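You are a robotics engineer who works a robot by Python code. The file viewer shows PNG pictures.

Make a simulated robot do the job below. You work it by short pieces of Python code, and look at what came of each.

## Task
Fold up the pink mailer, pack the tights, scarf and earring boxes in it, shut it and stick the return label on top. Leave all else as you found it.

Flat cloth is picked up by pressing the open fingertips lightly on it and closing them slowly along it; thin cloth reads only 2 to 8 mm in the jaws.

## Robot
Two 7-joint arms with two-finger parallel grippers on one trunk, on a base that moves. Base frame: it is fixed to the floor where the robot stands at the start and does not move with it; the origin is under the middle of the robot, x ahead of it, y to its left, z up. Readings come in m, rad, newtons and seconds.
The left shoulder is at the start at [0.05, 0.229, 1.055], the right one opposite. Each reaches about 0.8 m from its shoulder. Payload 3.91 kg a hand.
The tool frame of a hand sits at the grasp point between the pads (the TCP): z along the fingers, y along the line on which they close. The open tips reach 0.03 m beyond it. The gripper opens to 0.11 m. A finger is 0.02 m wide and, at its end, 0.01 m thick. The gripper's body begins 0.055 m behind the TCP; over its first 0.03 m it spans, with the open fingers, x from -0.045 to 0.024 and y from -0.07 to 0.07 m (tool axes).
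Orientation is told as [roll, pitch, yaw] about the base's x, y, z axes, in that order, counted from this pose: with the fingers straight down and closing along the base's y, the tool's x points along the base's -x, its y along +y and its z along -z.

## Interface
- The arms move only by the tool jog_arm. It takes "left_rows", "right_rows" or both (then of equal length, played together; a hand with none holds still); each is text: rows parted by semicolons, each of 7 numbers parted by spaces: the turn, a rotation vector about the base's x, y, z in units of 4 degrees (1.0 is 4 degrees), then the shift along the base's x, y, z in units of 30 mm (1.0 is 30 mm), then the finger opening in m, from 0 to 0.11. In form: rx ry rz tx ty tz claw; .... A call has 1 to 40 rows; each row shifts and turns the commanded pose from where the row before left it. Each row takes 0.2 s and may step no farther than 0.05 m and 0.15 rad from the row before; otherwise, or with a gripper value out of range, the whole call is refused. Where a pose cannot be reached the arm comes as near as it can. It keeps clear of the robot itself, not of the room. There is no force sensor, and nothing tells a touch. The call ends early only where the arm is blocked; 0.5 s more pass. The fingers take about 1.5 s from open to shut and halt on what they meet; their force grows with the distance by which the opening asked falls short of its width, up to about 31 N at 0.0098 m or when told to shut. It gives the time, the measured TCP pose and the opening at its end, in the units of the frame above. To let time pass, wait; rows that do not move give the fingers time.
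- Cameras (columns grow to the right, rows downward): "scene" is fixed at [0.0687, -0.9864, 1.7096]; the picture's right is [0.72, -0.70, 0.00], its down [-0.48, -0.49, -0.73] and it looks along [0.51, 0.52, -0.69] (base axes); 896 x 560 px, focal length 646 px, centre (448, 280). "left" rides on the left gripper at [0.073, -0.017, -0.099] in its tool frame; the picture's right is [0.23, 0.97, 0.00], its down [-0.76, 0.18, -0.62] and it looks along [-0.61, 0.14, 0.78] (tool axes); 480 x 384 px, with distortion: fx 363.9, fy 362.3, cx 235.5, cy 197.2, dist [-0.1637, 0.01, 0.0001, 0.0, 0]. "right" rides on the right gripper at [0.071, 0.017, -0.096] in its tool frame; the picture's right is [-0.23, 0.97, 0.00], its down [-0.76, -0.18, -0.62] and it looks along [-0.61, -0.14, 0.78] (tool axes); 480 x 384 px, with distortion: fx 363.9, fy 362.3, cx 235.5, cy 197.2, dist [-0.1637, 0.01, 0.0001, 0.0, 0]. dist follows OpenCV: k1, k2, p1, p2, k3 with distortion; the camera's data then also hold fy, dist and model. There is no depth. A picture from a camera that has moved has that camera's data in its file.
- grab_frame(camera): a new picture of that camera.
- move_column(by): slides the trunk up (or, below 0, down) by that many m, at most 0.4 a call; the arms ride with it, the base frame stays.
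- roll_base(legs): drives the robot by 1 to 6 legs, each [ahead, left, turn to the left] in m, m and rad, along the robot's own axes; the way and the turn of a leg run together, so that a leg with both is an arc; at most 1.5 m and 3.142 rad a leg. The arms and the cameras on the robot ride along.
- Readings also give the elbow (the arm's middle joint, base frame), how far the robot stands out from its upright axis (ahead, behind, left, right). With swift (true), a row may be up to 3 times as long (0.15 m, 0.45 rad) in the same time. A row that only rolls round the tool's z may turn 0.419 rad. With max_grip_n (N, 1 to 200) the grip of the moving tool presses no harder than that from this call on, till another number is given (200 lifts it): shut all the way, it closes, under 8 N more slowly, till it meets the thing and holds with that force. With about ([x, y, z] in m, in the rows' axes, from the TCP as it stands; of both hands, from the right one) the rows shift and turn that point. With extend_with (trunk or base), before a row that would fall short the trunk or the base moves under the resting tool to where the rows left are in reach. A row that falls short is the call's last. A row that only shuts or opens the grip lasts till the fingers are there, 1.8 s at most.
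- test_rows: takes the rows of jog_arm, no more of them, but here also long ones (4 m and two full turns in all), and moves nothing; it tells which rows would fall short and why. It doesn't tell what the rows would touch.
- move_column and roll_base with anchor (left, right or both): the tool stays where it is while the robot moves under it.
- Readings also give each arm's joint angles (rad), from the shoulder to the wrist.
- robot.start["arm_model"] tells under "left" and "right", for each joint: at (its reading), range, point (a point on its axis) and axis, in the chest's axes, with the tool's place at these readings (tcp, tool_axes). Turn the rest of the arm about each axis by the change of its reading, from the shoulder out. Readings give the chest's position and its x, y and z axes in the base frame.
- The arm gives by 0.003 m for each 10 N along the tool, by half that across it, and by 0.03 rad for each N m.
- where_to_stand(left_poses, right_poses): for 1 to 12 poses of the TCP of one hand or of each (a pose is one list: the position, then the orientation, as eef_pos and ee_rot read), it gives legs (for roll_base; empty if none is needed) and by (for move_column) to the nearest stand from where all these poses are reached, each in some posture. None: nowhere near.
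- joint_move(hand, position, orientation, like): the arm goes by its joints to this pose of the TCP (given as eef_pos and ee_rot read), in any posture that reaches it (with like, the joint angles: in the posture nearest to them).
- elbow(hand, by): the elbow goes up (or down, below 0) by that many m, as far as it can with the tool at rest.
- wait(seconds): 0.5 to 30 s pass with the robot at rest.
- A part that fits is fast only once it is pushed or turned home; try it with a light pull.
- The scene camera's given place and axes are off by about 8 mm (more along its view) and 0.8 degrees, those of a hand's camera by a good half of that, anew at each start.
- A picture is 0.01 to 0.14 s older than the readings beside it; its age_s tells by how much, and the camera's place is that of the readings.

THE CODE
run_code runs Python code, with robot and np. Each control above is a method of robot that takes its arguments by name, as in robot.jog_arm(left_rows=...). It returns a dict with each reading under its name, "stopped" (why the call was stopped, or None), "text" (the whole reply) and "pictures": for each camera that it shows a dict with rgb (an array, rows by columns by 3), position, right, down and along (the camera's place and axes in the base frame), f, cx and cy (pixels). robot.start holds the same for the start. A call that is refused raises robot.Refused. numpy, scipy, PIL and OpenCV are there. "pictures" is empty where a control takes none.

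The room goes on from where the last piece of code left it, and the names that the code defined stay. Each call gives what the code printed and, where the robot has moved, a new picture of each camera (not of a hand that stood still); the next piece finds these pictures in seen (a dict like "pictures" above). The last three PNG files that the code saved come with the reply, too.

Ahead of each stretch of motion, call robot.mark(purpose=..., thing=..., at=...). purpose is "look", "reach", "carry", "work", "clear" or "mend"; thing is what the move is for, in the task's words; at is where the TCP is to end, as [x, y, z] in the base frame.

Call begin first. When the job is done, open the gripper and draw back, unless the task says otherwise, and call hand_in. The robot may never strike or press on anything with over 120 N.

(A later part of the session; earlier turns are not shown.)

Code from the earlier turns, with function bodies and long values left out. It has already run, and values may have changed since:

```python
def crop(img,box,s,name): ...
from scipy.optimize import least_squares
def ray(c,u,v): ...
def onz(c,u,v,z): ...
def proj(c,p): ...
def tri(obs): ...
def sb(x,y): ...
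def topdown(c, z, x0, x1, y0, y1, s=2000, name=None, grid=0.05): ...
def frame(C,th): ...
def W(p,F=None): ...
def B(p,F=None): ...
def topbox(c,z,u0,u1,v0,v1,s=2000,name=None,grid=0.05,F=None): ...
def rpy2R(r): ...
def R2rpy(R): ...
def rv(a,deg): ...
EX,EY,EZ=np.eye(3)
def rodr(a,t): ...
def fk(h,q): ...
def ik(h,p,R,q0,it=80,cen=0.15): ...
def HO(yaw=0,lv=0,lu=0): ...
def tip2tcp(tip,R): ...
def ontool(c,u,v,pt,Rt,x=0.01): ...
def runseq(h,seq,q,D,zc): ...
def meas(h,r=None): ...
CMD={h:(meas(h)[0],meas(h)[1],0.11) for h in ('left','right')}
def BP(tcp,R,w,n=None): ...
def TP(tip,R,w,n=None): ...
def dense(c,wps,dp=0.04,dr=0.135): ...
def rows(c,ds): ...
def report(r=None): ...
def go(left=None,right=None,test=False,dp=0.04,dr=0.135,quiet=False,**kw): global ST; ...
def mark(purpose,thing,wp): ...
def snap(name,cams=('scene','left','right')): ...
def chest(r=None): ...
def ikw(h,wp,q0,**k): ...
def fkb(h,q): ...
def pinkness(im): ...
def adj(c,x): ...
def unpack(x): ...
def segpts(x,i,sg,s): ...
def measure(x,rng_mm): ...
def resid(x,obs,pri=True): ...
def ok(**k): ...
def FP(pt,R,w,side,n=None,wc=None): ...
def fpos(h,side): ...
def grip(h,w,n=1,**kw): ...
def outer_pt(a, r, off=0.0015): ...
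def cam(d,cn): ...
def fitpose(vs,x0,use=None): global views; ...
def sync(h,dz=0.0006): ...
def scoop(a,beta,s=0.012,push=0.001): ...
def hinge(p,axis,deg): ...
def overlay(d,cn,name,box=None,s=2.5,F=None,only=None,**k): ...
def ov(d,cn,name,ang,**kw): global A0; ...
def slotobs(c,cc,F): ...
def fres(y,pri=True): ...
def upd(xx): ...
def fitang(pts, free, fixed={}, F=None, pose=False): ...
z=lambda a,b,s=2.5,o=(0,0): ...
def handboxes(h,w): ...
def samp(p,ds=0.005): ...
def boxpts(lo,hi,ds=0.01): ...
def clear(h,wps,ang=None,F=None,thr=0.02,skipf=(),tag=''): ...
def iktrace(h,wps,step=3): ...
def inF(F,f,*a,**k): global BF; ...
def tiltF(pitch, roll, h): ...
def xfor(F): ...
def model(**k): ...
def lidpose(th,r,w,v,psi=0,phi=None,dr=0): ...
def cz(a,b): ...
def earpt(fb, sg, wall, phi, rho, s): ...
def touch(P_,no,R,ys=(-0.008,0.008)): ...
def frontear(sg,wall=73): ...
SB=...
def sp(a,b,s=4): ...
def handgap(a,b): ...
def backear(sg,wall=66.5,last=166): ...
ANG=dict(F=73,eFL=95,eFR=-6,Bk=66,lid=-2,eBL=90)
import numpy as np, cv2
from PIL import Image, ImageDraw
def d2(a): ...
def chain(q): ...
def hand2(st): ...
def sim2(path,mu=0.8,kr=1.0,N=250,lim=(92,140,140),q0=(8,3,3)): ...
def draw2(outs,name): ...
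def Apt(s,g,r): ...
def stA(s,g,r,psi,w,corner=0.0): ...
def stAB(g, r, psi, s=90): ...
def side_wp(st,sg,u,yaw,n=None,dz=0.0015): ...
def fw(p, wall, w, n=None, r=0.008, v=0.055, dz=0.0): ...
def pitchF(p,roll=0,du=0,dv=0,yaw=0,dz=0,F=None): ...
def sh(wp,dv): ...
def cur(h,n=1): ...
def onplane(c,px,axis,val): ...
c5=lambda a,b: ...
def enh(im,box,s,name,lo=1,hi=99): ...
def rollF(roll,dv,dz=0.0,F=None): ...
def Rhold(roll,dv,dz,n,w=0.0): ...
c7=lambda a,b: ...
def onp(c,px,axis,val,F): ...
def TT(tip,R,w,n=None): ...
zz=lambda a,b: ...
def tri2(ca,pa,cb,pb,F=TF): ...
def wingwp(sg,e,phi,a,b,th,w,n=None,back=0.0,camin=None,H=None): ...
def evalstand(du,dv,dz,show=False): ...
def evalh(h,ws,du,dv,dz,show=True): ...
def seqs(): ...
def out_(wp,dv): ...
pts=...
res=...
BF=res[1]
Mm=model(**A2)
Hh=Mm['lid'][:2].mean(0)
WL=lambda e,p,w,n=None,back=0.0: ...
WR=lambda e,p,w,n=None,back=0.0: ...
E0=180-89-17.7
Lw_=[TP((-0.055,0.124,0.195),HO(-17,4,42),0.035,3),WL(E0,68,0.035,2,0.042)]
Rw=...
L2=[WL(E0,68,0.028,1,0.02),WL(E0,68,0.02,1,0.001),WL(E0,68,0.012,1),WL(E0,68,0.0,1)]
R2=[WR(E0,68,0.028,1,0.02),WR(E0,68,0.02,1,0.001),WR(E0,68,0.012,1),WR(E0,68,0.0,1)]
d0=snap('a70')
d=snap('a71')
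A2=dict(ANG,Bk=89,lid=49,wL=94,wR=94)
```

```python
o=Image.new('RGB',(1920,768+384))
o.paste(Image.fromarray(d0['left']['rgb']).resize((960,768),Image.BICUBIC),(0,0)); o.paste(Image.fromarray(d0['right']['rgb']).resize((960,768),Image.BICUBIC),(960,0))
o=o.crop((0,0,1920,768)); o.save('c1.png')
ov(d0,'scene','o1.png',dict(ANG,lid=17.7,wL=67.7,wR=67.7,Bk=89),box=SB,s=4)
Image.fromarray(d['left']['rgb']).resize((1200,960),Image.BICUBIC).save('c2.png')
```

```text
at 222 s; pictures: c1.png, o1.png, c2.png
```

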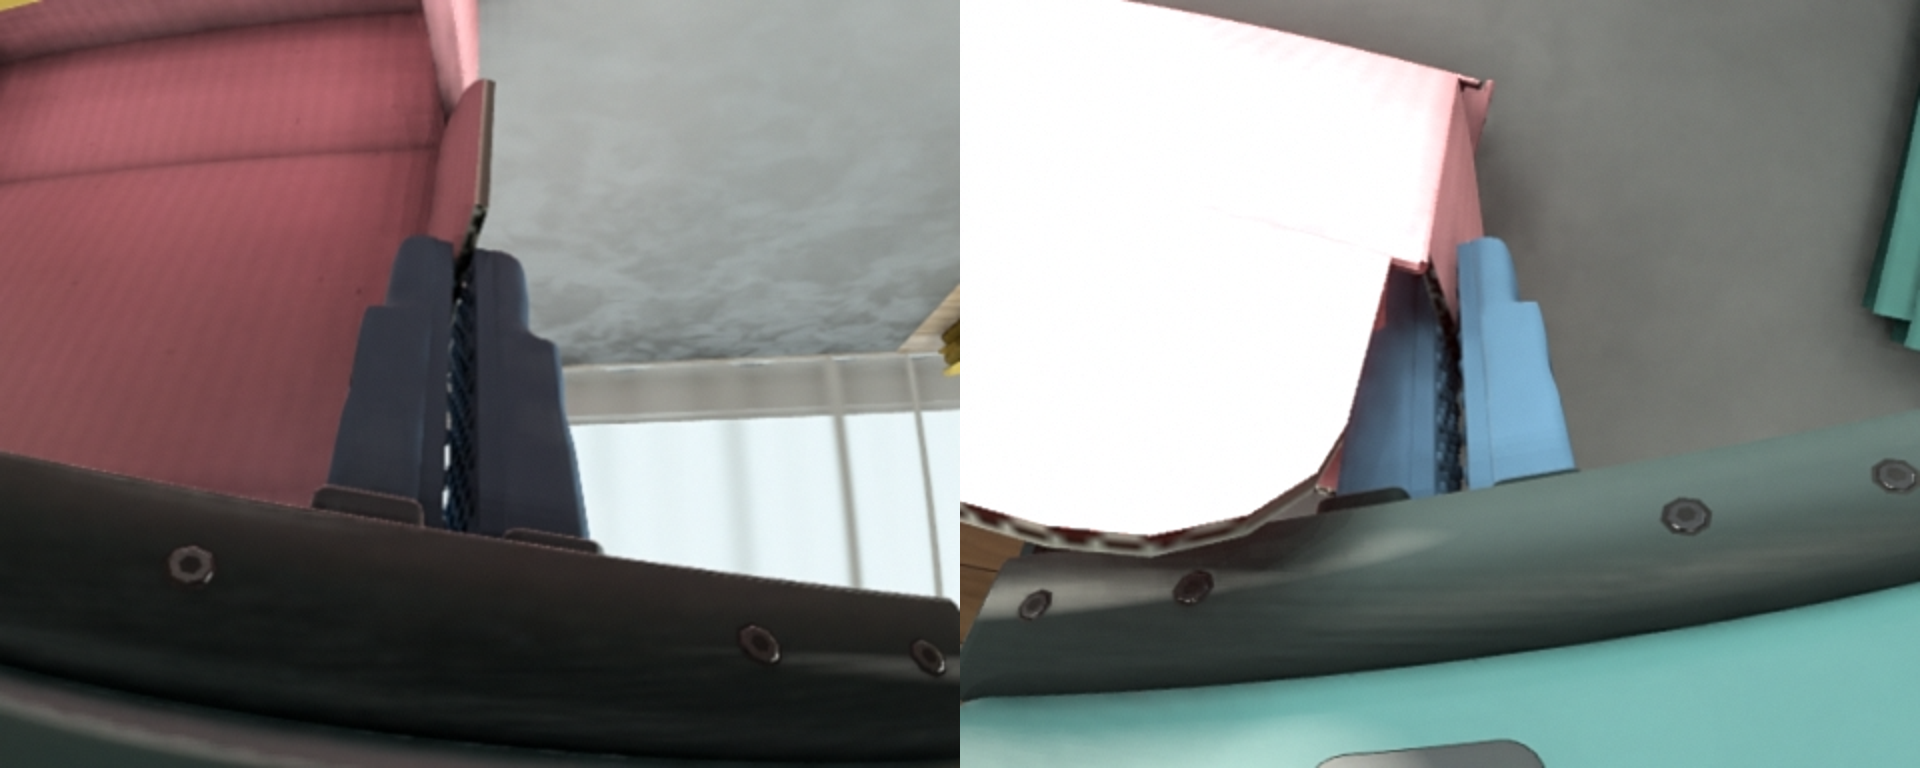

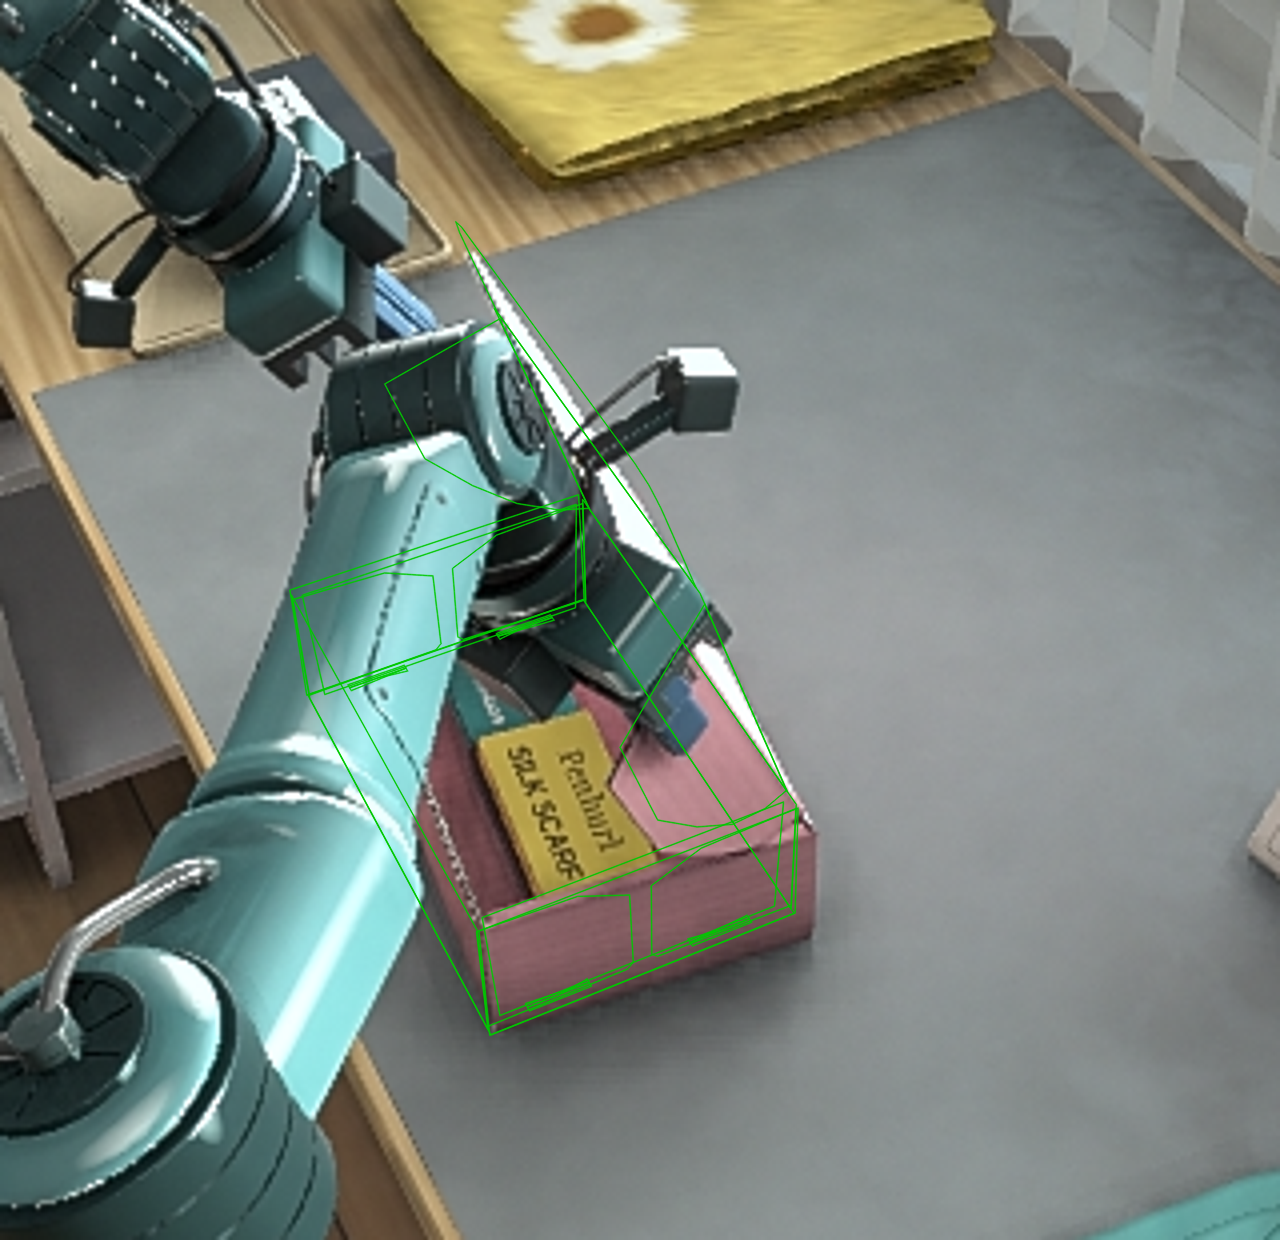

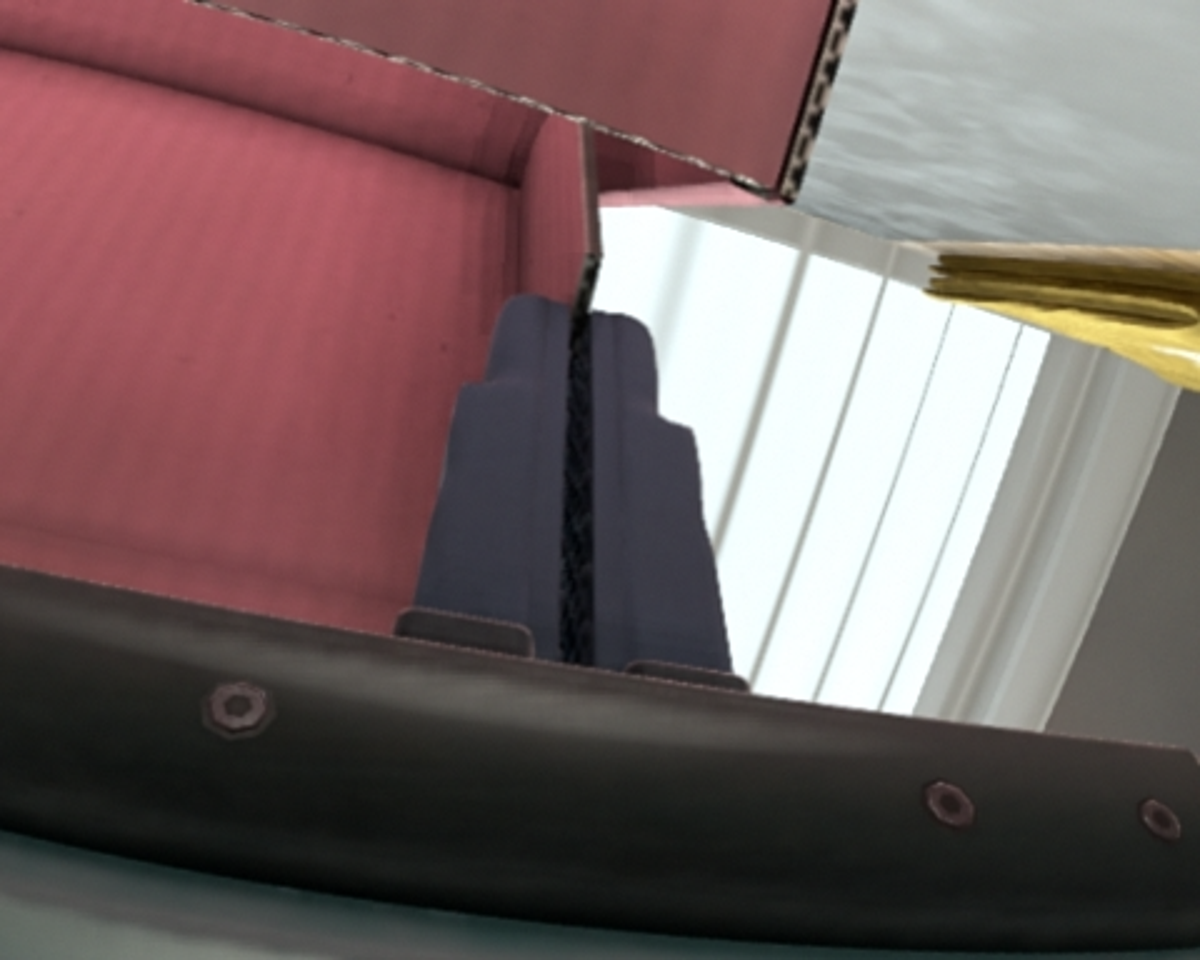

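```python
pts=[(d,'scene','sL',2,sp(638,479)),(d,'scene','sR',2,sp(813,824)),(d,'scene','sR',3,sp(807,921)),(d,'scene','lid',2,sp(398,425)),(d,'scene','tuck',4,sp(284,414)),
     (d,'right','lid',0,z(611,87)),(d,'right','sR',2,z(652,70)),(d,'right','lid',3,z(579,335)),(d,'right','tuck',0,z(541,343)),(d,'right','tuck',7,z(501,560)),(d,'right','tuck',6,z(467,648)),(d,'right','tuck',5,z(388,717)),
     (d,'left','wL',5,z(594,258)),(d,'left','wL',4,z(585,123)),(d,'left','lid',1,z(522,187)),(d,'left','sL',1,z(790,200)),(d,'scene','wR',5,sp(512,848))]
res=fitang(pts,{'lid':55,'wL':95,'wR':90,'Bk':89,'tuck':0},fixed={k:v for k,v in ANG.items() if k not in ('lid','wL','wR','Bk','tuck')},F=pitchF(0,du=0.012,yaw=-6),pose=True)
A2=dict(ANG); A2.update(res[0]); F2=res[1]
print(B(F2[0]),np.degrees(np.arctan2(*(BF[1].T@F2[1])[[1,0],0])))
ov(d,'scene','o1.png',A2,box=SB,s=4,F=F2); ov(d,'right','o3.png',A2,F=F2); ov(d,'left','o2.png',A2,F=F2)
```

```text
{'lid': np.float64(59.9), 'wL': np.float64(91.1), 'wR': np.float64(100.7), 'Bk': np.float64(85.4), 'tuck': np.float64(0.7), 'du': np.float64(1.5), 'dv': np.float64(-11.3), 'dth': np.float64(2.2)} res [ -3.7   3.5   1.   -1.7   1.6   0.3  -0.5   3.8  -0.    4.7  -2.7  -7.1  -1.2  -0.3   2.9 -17.2   7.4 -17.9  10.1   3.4  -3.7   8.5 -25.4   4.8   6.5 -19.2
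   5.9 -25.    0.6  -8.   -6.8 -26.9   3.   -0.9   0.1  -0.6   0.2]
[ 0.0127 -0.0035  0.    ] -3.802583044076664
at 222 s; pictures: o1.png, o3.png, o2.png
```

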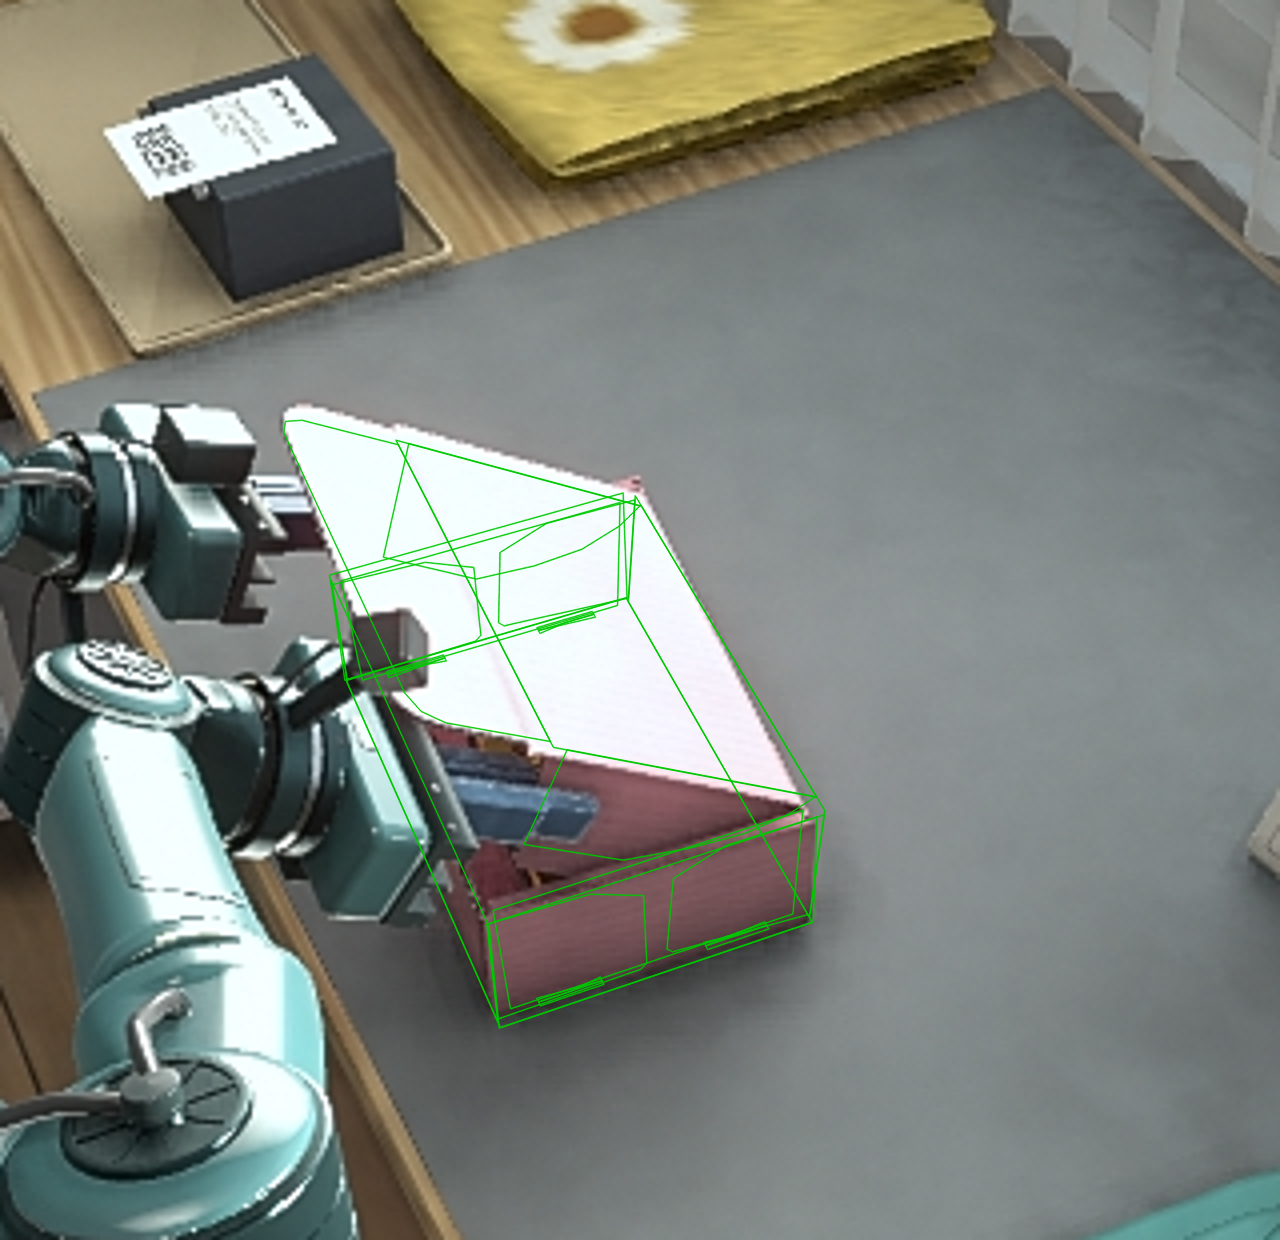

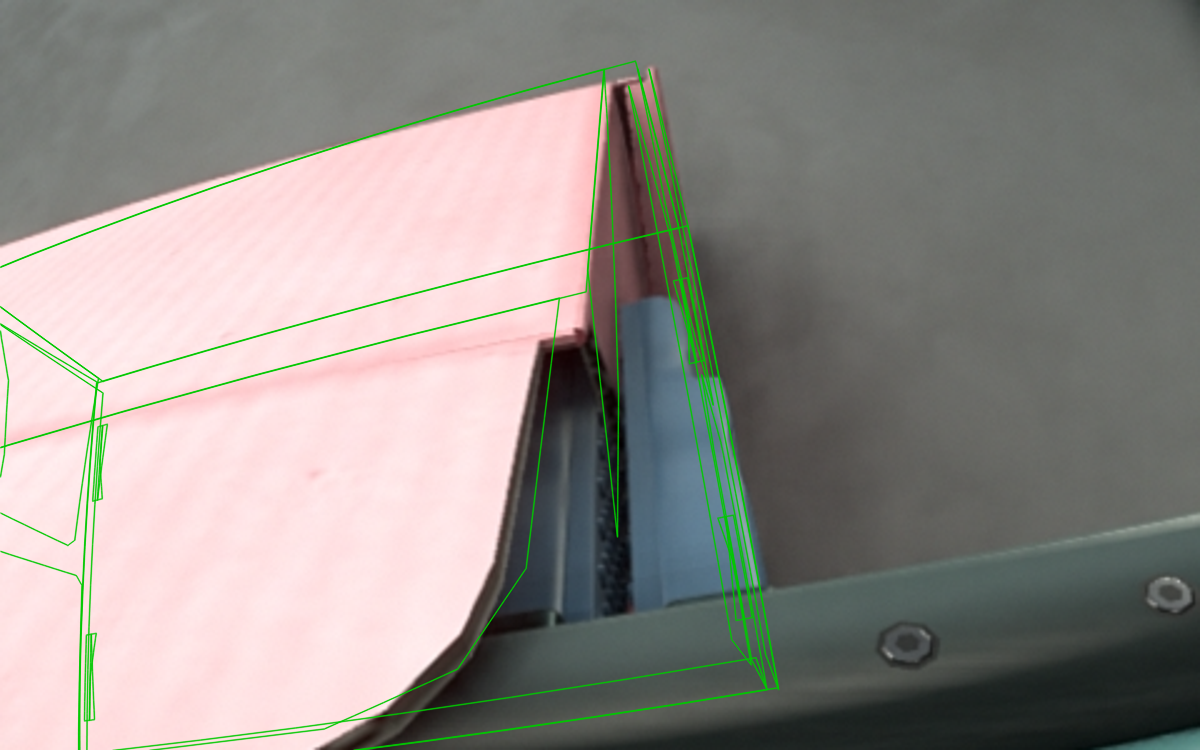

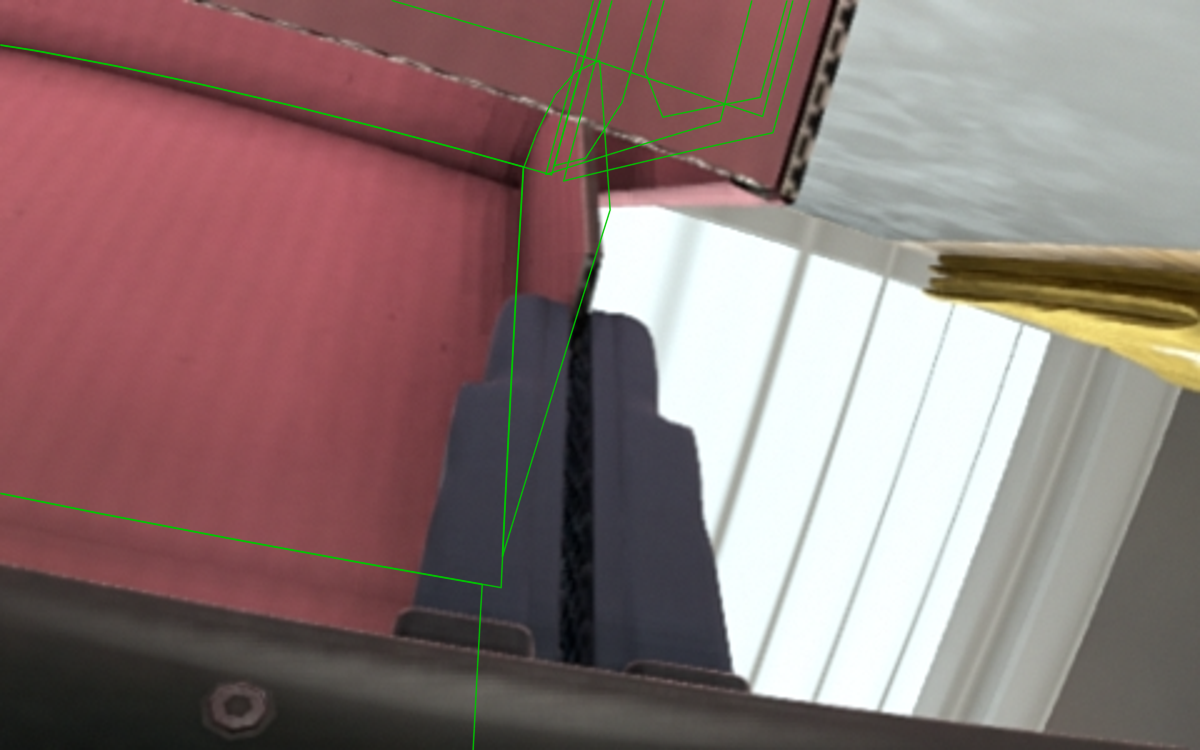

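```python
def fit6(pts,free,fixed,F0,x0=(0,0,0,0,0,0),flat=False):
    ks=list(free)
    def FF(x): 
        x=np.array(x,float)
        if flat: x[2]=x[3]=x[4]=0
        R=rv(EZ,x[5])@rv(EY,x[4])@rv(EX,x[3]); return (F0[0]+F0[1]@(x[:3]/1000),F0[1]@R)
    def rs(x):
        a=dict(fixed); a.update(zip(ks,x[6:])); Mx=model(**a); F=FF(x[:6]); o=[]
        for dd,cn,pn,vi,px in pts: o+=list((np.array(proj(cam(dd,cn),W(Mx[pn][vi],F)))-px)*(1.0 if cn=='scene' else 0.3))
        return np.array(o+[0.02*(x[6+i]-free[k]) for i,k in enumerate(ks)]+[0.001*t for t in x[:6]])
    s=least_squares(rs,list(x0)+[free[k] for k in ks],loss='soft_l1')
    print(np.round(s.x[:6],1),{k:round(float(v),1) for k,v in zip(ks,s.x[6:])},'res',np.round(s.fun[:2*len(pts)],1))
    a=dict(fixed); a.update(zip(ks,s.x[6:])); return a,FF(s.x[:6])
pts=[p for p in pts if not (p[1]=='left' and p[2]=='wL' and p[3]==4)]
A2,F2=fit6(pts,{'lid':55,'wL':95,'wR':90,'Bk':89,'tuck':0},{k:v for k,v in ANG.items() if k not in ('lid','wL','wR','Bk','tuck')},BF,(12,0,0,0,0,-5))
Mx=model(**A2); print('floor corners',np.round([B(W(p,F2)) for p in Mx['floor']],4))
ov(d,'scene','o1.png',A2,box=SB,s=4,F=F2); ov(d,'right','o3.png',A2,F=F2); ov(d,'left','o2.png',A2,F=F2)
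```

```text
[16.8  5.4 -0.4  3.4  0.2 -5.2] {'lid': 56.0, 'wL': 95.8, 'wR': 99.5, 'Bk': 88.9, 'tuck': -3.6} res [-1.3 -0.5  0.5 -0.2  0.1 -0.2  0.4  0.4  2.4 -0.4 -1.4  1.4 -1.2  2.4  1.4 -0.4  2.8 -0.8  3.6  1.3 -0.6  1.4 -7.4 -0.7  0.1 -0.5  0.6  0.2 -0.9 -0.2  0.7
 -0.1]
floor corners [[-0.0684 -0.1027 -0.007 ]
 [-0.0475  0.127   0.0068]
 [ 0.1019  0.1134  0.0063]
 [ 0.081  -0.1162 -0.0076]]
at 222 s; pictures: o1.png, o3.png, o2.png
```

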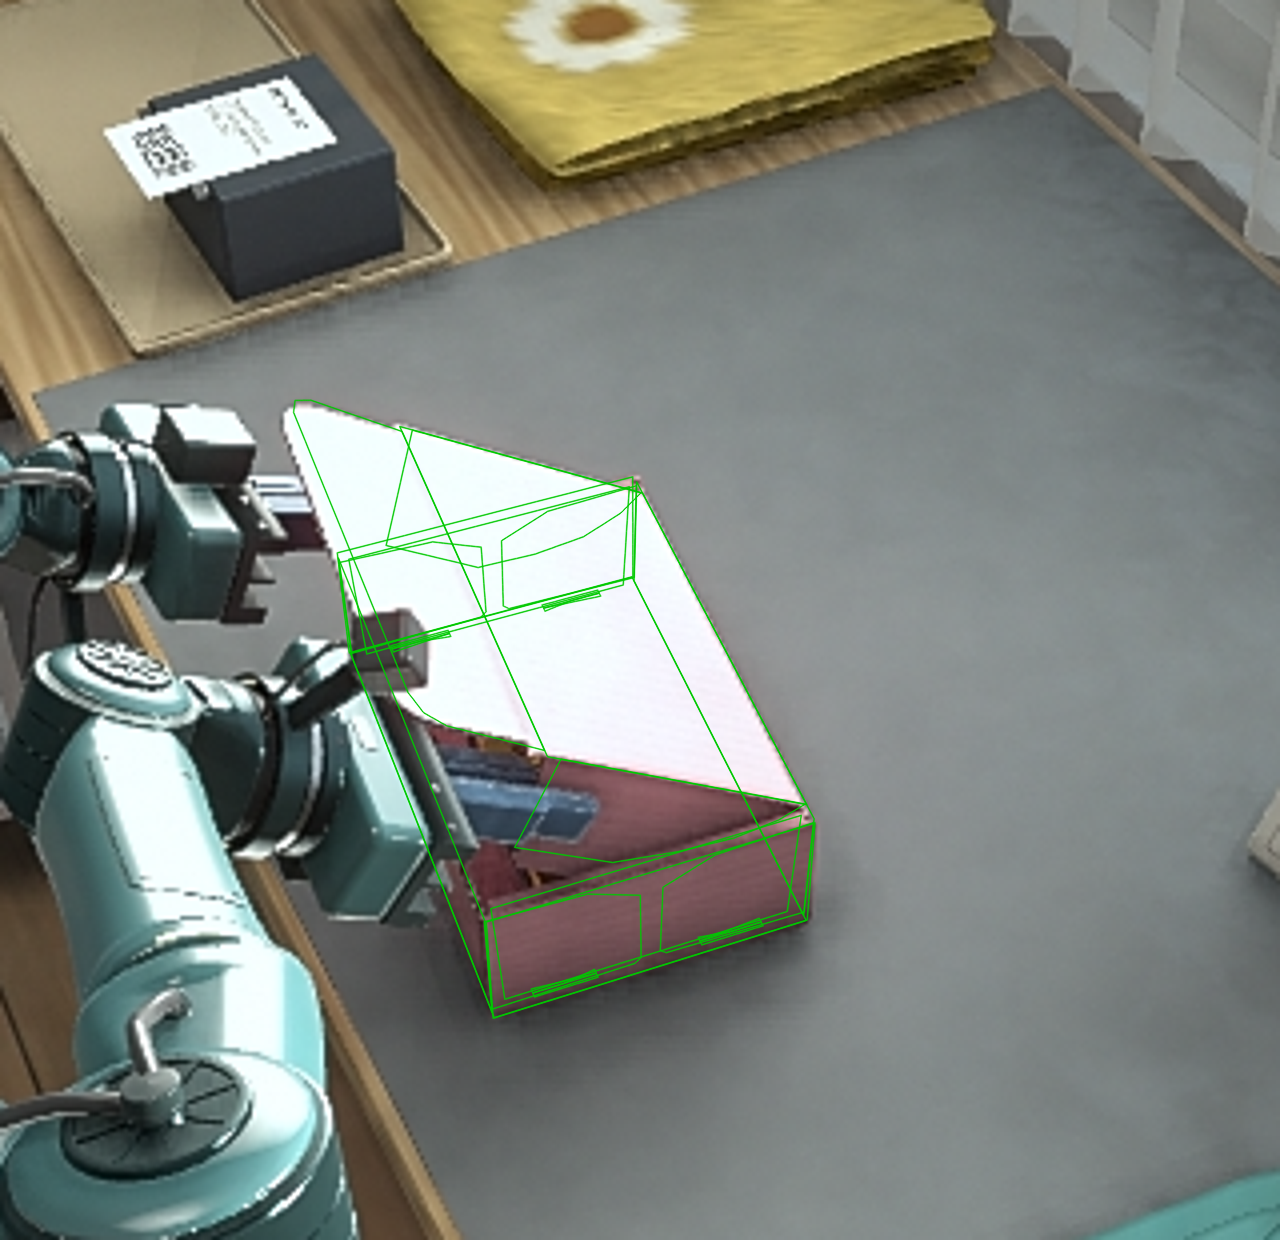

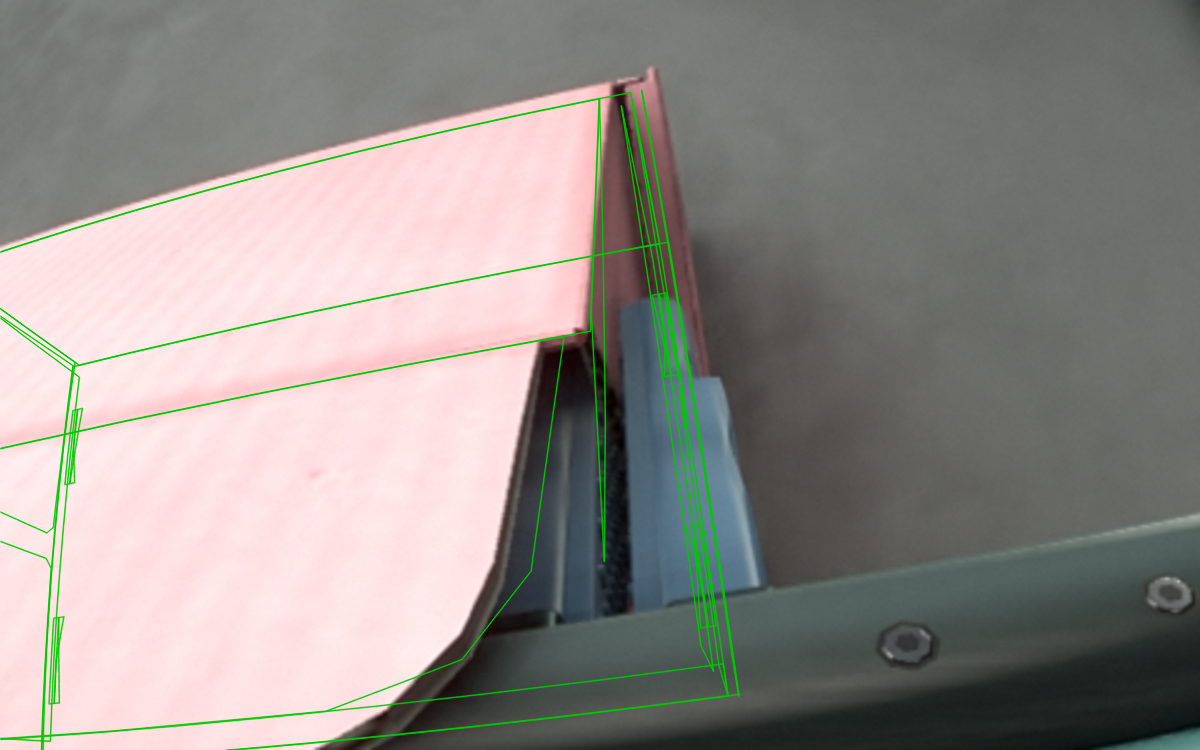

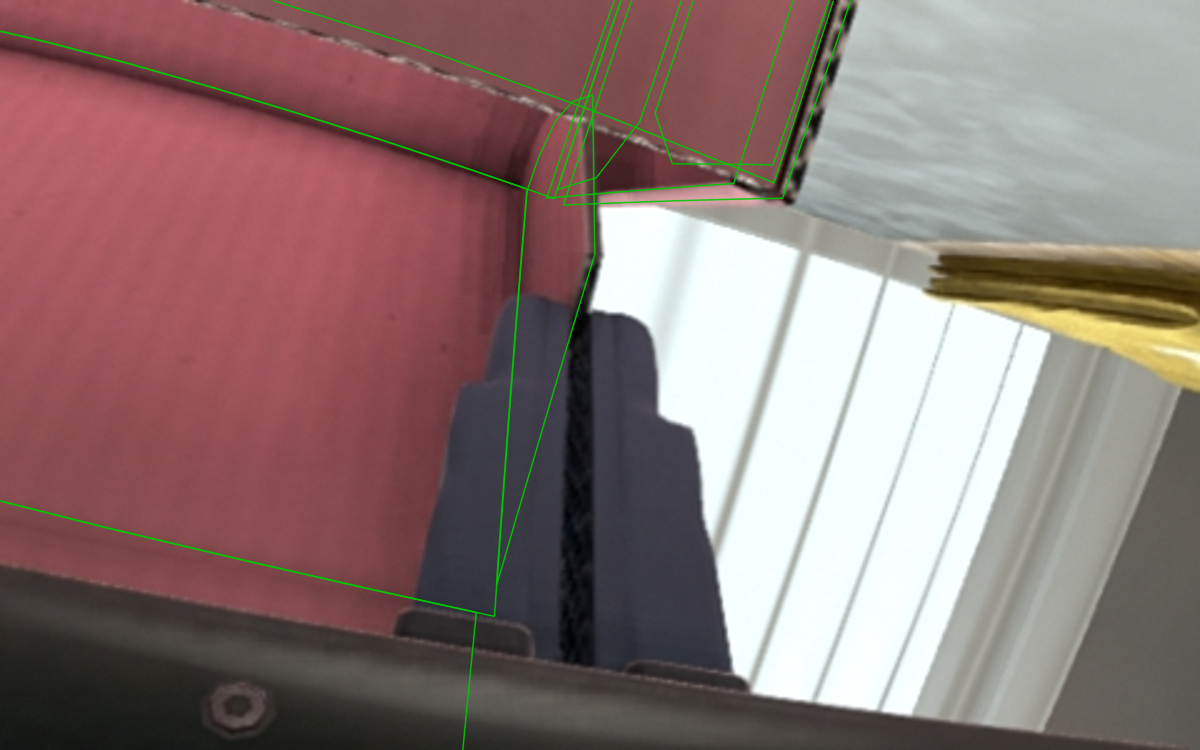

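```python
A2['tuck']=0
Lw_=[out_(WL(42,94,0.014,2),0.003),out_(WL(42,94,0.018,1,0.022),0.005),
     TP((-0.068,0.13,0.135),HO(-4,0,63),0.025,1),TP((-0.095,0.14,0.175),HO(-16,0,56),0.035,2),TP((-0.10,0.115,0.222),HO(-45,0,43),0.045,4),TP((-0.07,0.06,0.245),HO(-75,0,29),0.06,4),TP((-0.035,0.025,0.243),HO(-90,0,22),0.06,2)]
Fs=pitchF(0,du=0.008)
for F_,lid in ((F2,56),(Fs,56),(Fs,50)):
    clear('left',Lw_,dict(A2,lid=lid),F=F_,thr=0.025)
print([round(float(handgap(w,cur('right'))[0]),3) for w in Lw_])
ok(left=Lw_,dp=0.046,dr=0.148)
```

```text
left 20 rows; body-tuck 0.004@0, tip-1-wL 0.005@1, tip+1-wL 0.007@0, fin-1-wL 0.022@0, tip+1-iL 0.023@0, fin+1-wL 0.023@0, tip+1-sL 0.023@1
 left 20 rows; body-tuck -0.003@0, tip-1-wL 0.003@1, fin-1-wL 0.007@1, tip+1-wL 0.008@0, fin+1-wL 0.011@0, tip-1-tuck 0.016@7, tip-1-lid 0.018@1, tip+1-lid 0.020@0, fin-1-lid 0.022@0, fin-1-tuck 0.023@0, fin+1-lid 0.025@0
 left 20 rows; tip-1-wL 0.002@1, fin-1-wL 0.008@1, tip+1-wL 0.010@0, fin+1-wL 0.012@0, body-tuck 0.017@0, tip-1-tuck 0.020@19
[0.057, 0.059, 0.088, 0.096, 0.09, 0.062, 0.059]
16 rows: every row is in reach
at 222 s; pictures: scene
```

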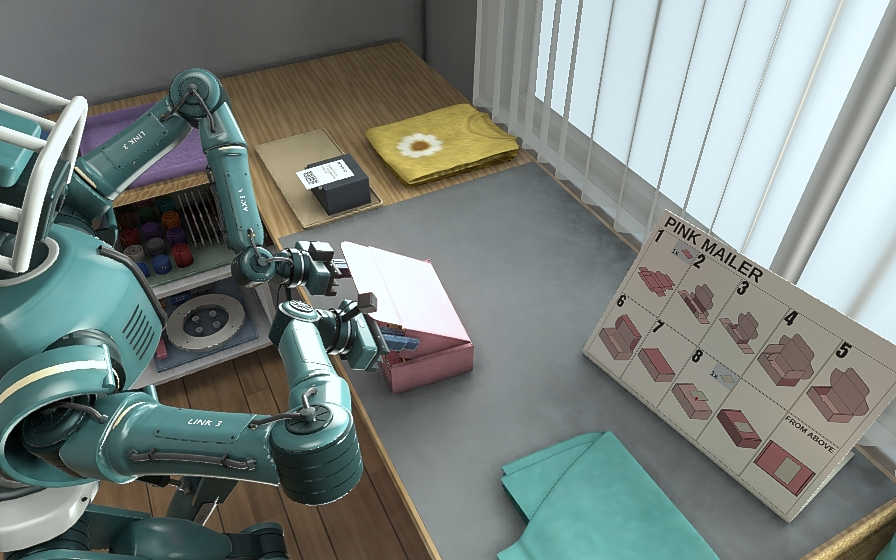

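```python
Lw_=[out_(WL(42,94,0.014,2),0.003),out_(WL(42,94,0.018,1,0.022),0.004),out_(WL(42,94,0.02,1,0.042),0.008),
     TP((-0.095,0.135,0.17),HO(-14,0,57),0.035,2),TP((-0.10,0.115,0.222),HO(-45,0,43),0.045,4),TP((-0.07,0.06,0.245),HO(-75,0,29),0.06,4),TP((-0.035,0.025,0.243),HO(-90,0,22),0.06,2)]
mark("reach","pink mailer: the lid's tuck flap",Lw_[-1])
go(left=Lw_,dp=0.046,dr=0.148)
d=snap('a72')
A3=dict(A2,lid=56,wL=88,wR=94)
ov(d,'scene','o1.png',A3,box=SB,s=4,F=Fs); ov(d,'right','o3.png',A3,F=Fs); ov(d,'left','o2.png',A3,F=Fs)
```

```text
left  tcp [-0.0499  0.0254  0.2715] tip [-0.0387  0.0254  0.2437] w 0.0595 dev mm [-3.6  0.4  0.7] deg [ 0.   0.2 -0. ] q [ 2.24  0.11 -1.87  1.44  1.9  -1.35 -0.34]
right tcp [-0.0493 -0.0995  0.1265] tip [-0.0242 -0.0998  0.1101] w 0.0022 dev mm [-0.2  1.6 -0.6] deg [-0.1 -0.8  0. ] q [ 1.84  0.76 -2.03  2.27 -2.62  1.34  1.88]
t 226.7 chest z 1.0548 stopped None
at 227 s; pictures: scene, left, o1.png, o3.png, o2.png
```

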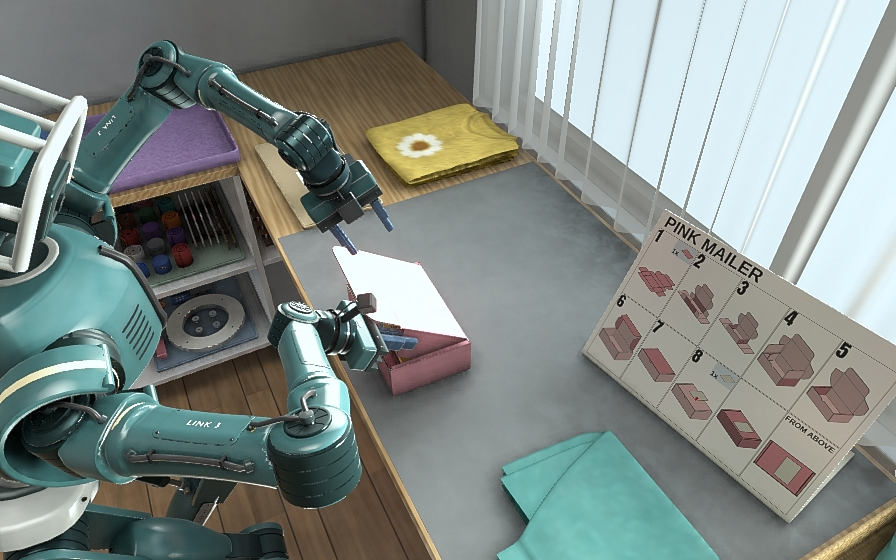

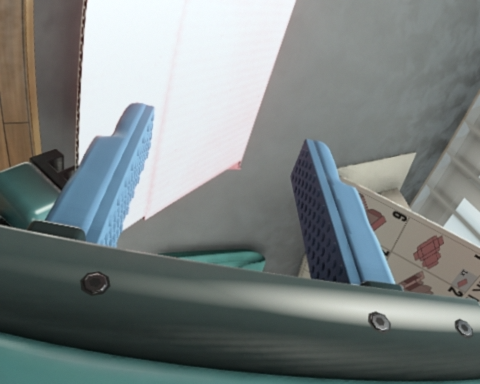

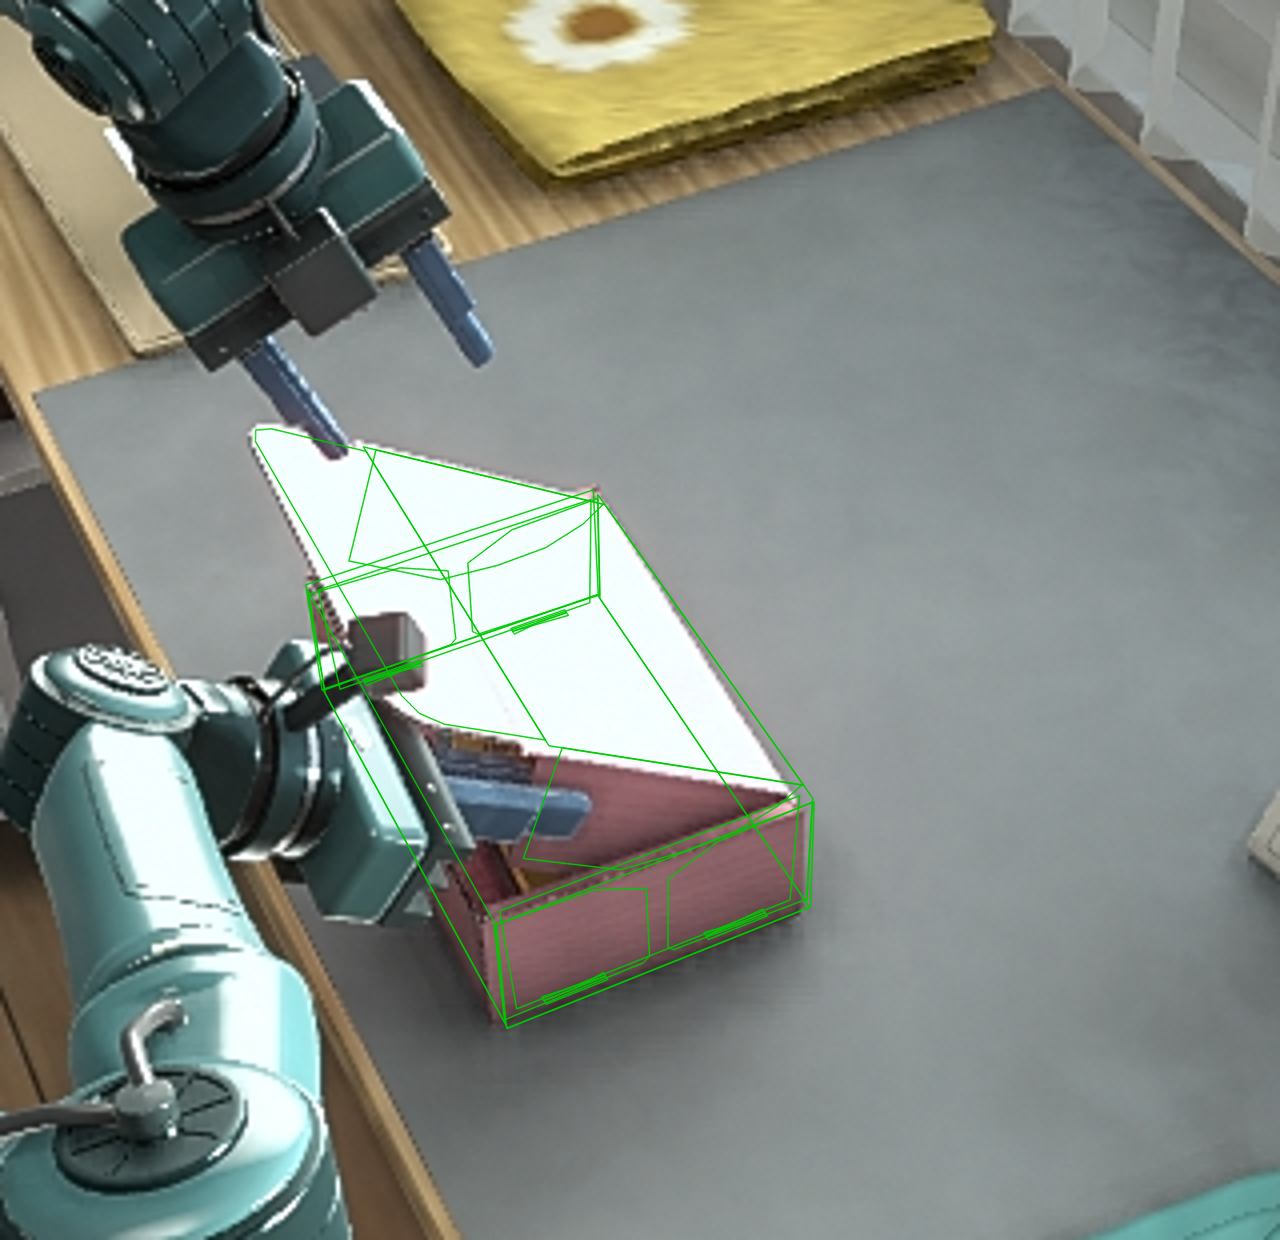

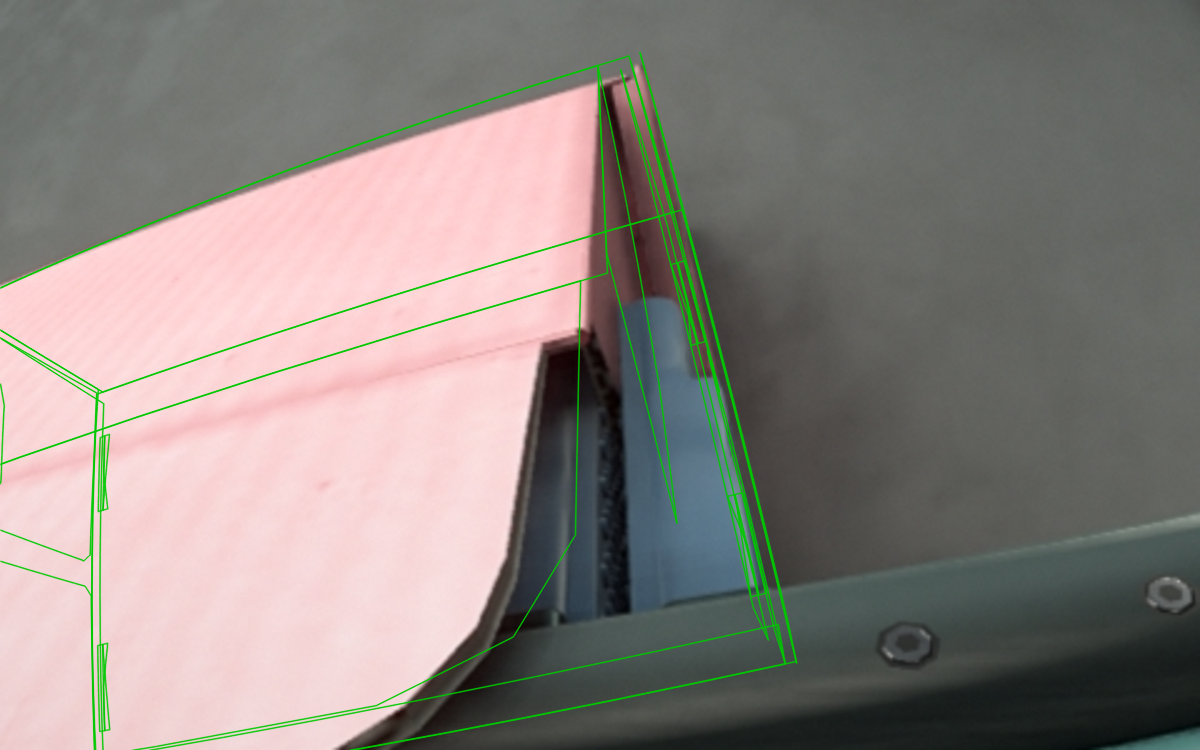

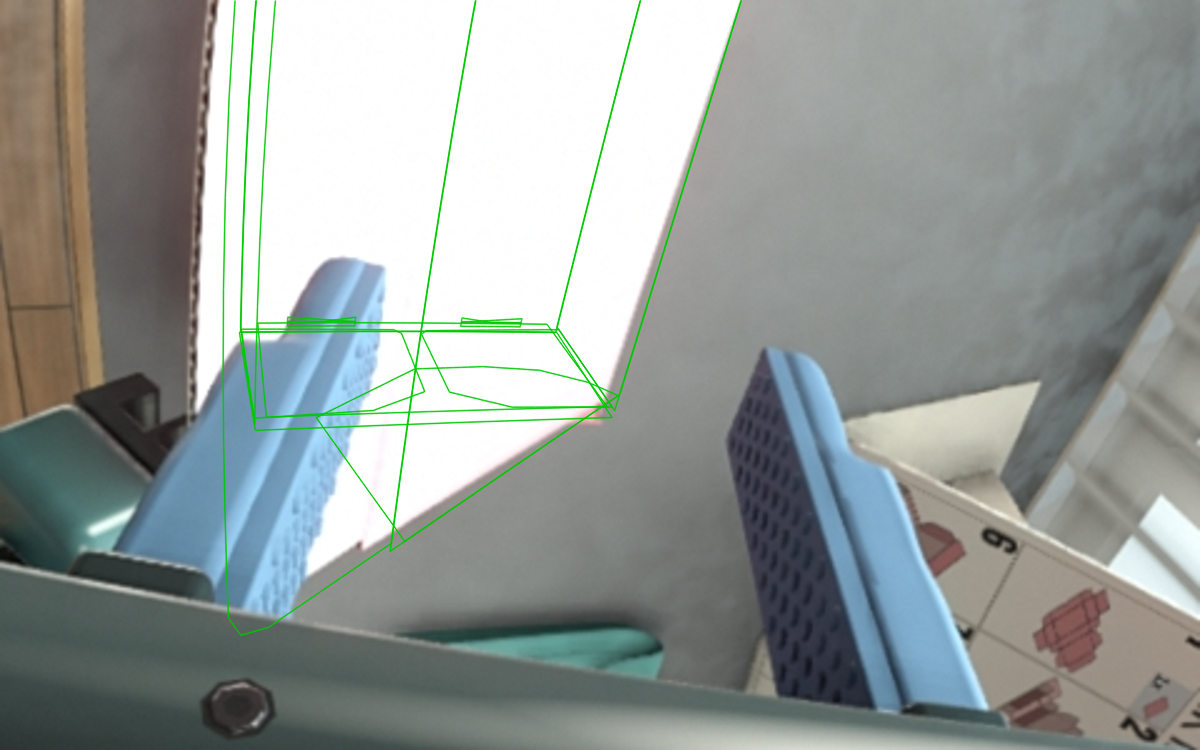

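```python
pts=[(d,'scene','sR',2,sp(801,809)),(d,'scene','sR',3,sp(801,914)),(d,'scene','sR',0,sp(495,1018)),(d,'scene','sR',1,sp(487,913)),(d,'scene','sL',2,sp(599,489)),(d,'scene','sL',1,sp(311,579)),(d,'scene','tuck',4,sp(252,433)),(d,'scene','lid',2,sp(357,442)),
     (d,'right','lid',0,z(601,85)),(d,'right','sR',2,z(636,70)),(d,'right','lid',3,z(583,335)),(d,'left','lid',3,z(361,545)),(d,'left','sR',2,z(601,420))]
A3,F3=fit6(pts,{'lid':58,'Bk':89,'tuck':0},{k:v for k,v in A3.items() if k not in ('lid','Bk','tuck')},BF,(5,0,0,0,0,-2))
Mx=model(**A3); print('floor corners',np.round([B(W(p,F3)) for p in Mx['floor']],4)); print('tuck',np.round([B(W(p,F3)) for p in Mx['tuck'][[0,1,4,5]]],4))
ov(d,'scene','o1.png',A3,box=SB,s=4,F=F3); ov(d,'left','o2.png',A3,F=F3)
print(fpos('left',-1),fpos('left',1))
```

```text
[ 6.8  2.4 -0.1 -0.3  1.  -1.8] {'lid': 53.0, 'Bk': 92.6, 'tuck': -1.9} res [ 1.4 -0.9  0.  -0.6 -0.7  1.  -0.7  0.7  0.2  0.3 -0.4 -1.  -0.4 -0.2  0.3  0.6  0.1  0.5  0.7 -0.7 -0.   0.   0.9 -0.4  0.4 -0.5]
floor corners [[-0.0717 -0.1107  0.0019]
 [-0.0646  0.1202  0.0007]
 [ 0.0853  0.1155 -0.002 ]
 [ 0.0782 -0.1154 -0.0008]]
tuck [[-0.0414 -0.0959  0.154 ]
 [-0.0352  0.105   0.153 ]
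 [-0.0873  0.0923  0.1925]
 [-0.0926 -0.0796  0.1934]]
[-0.0664  0.0254  0.2326] [-0.0111  0.0254  0.2547]
at 227 s; pictures: o1.png, o2.png
```

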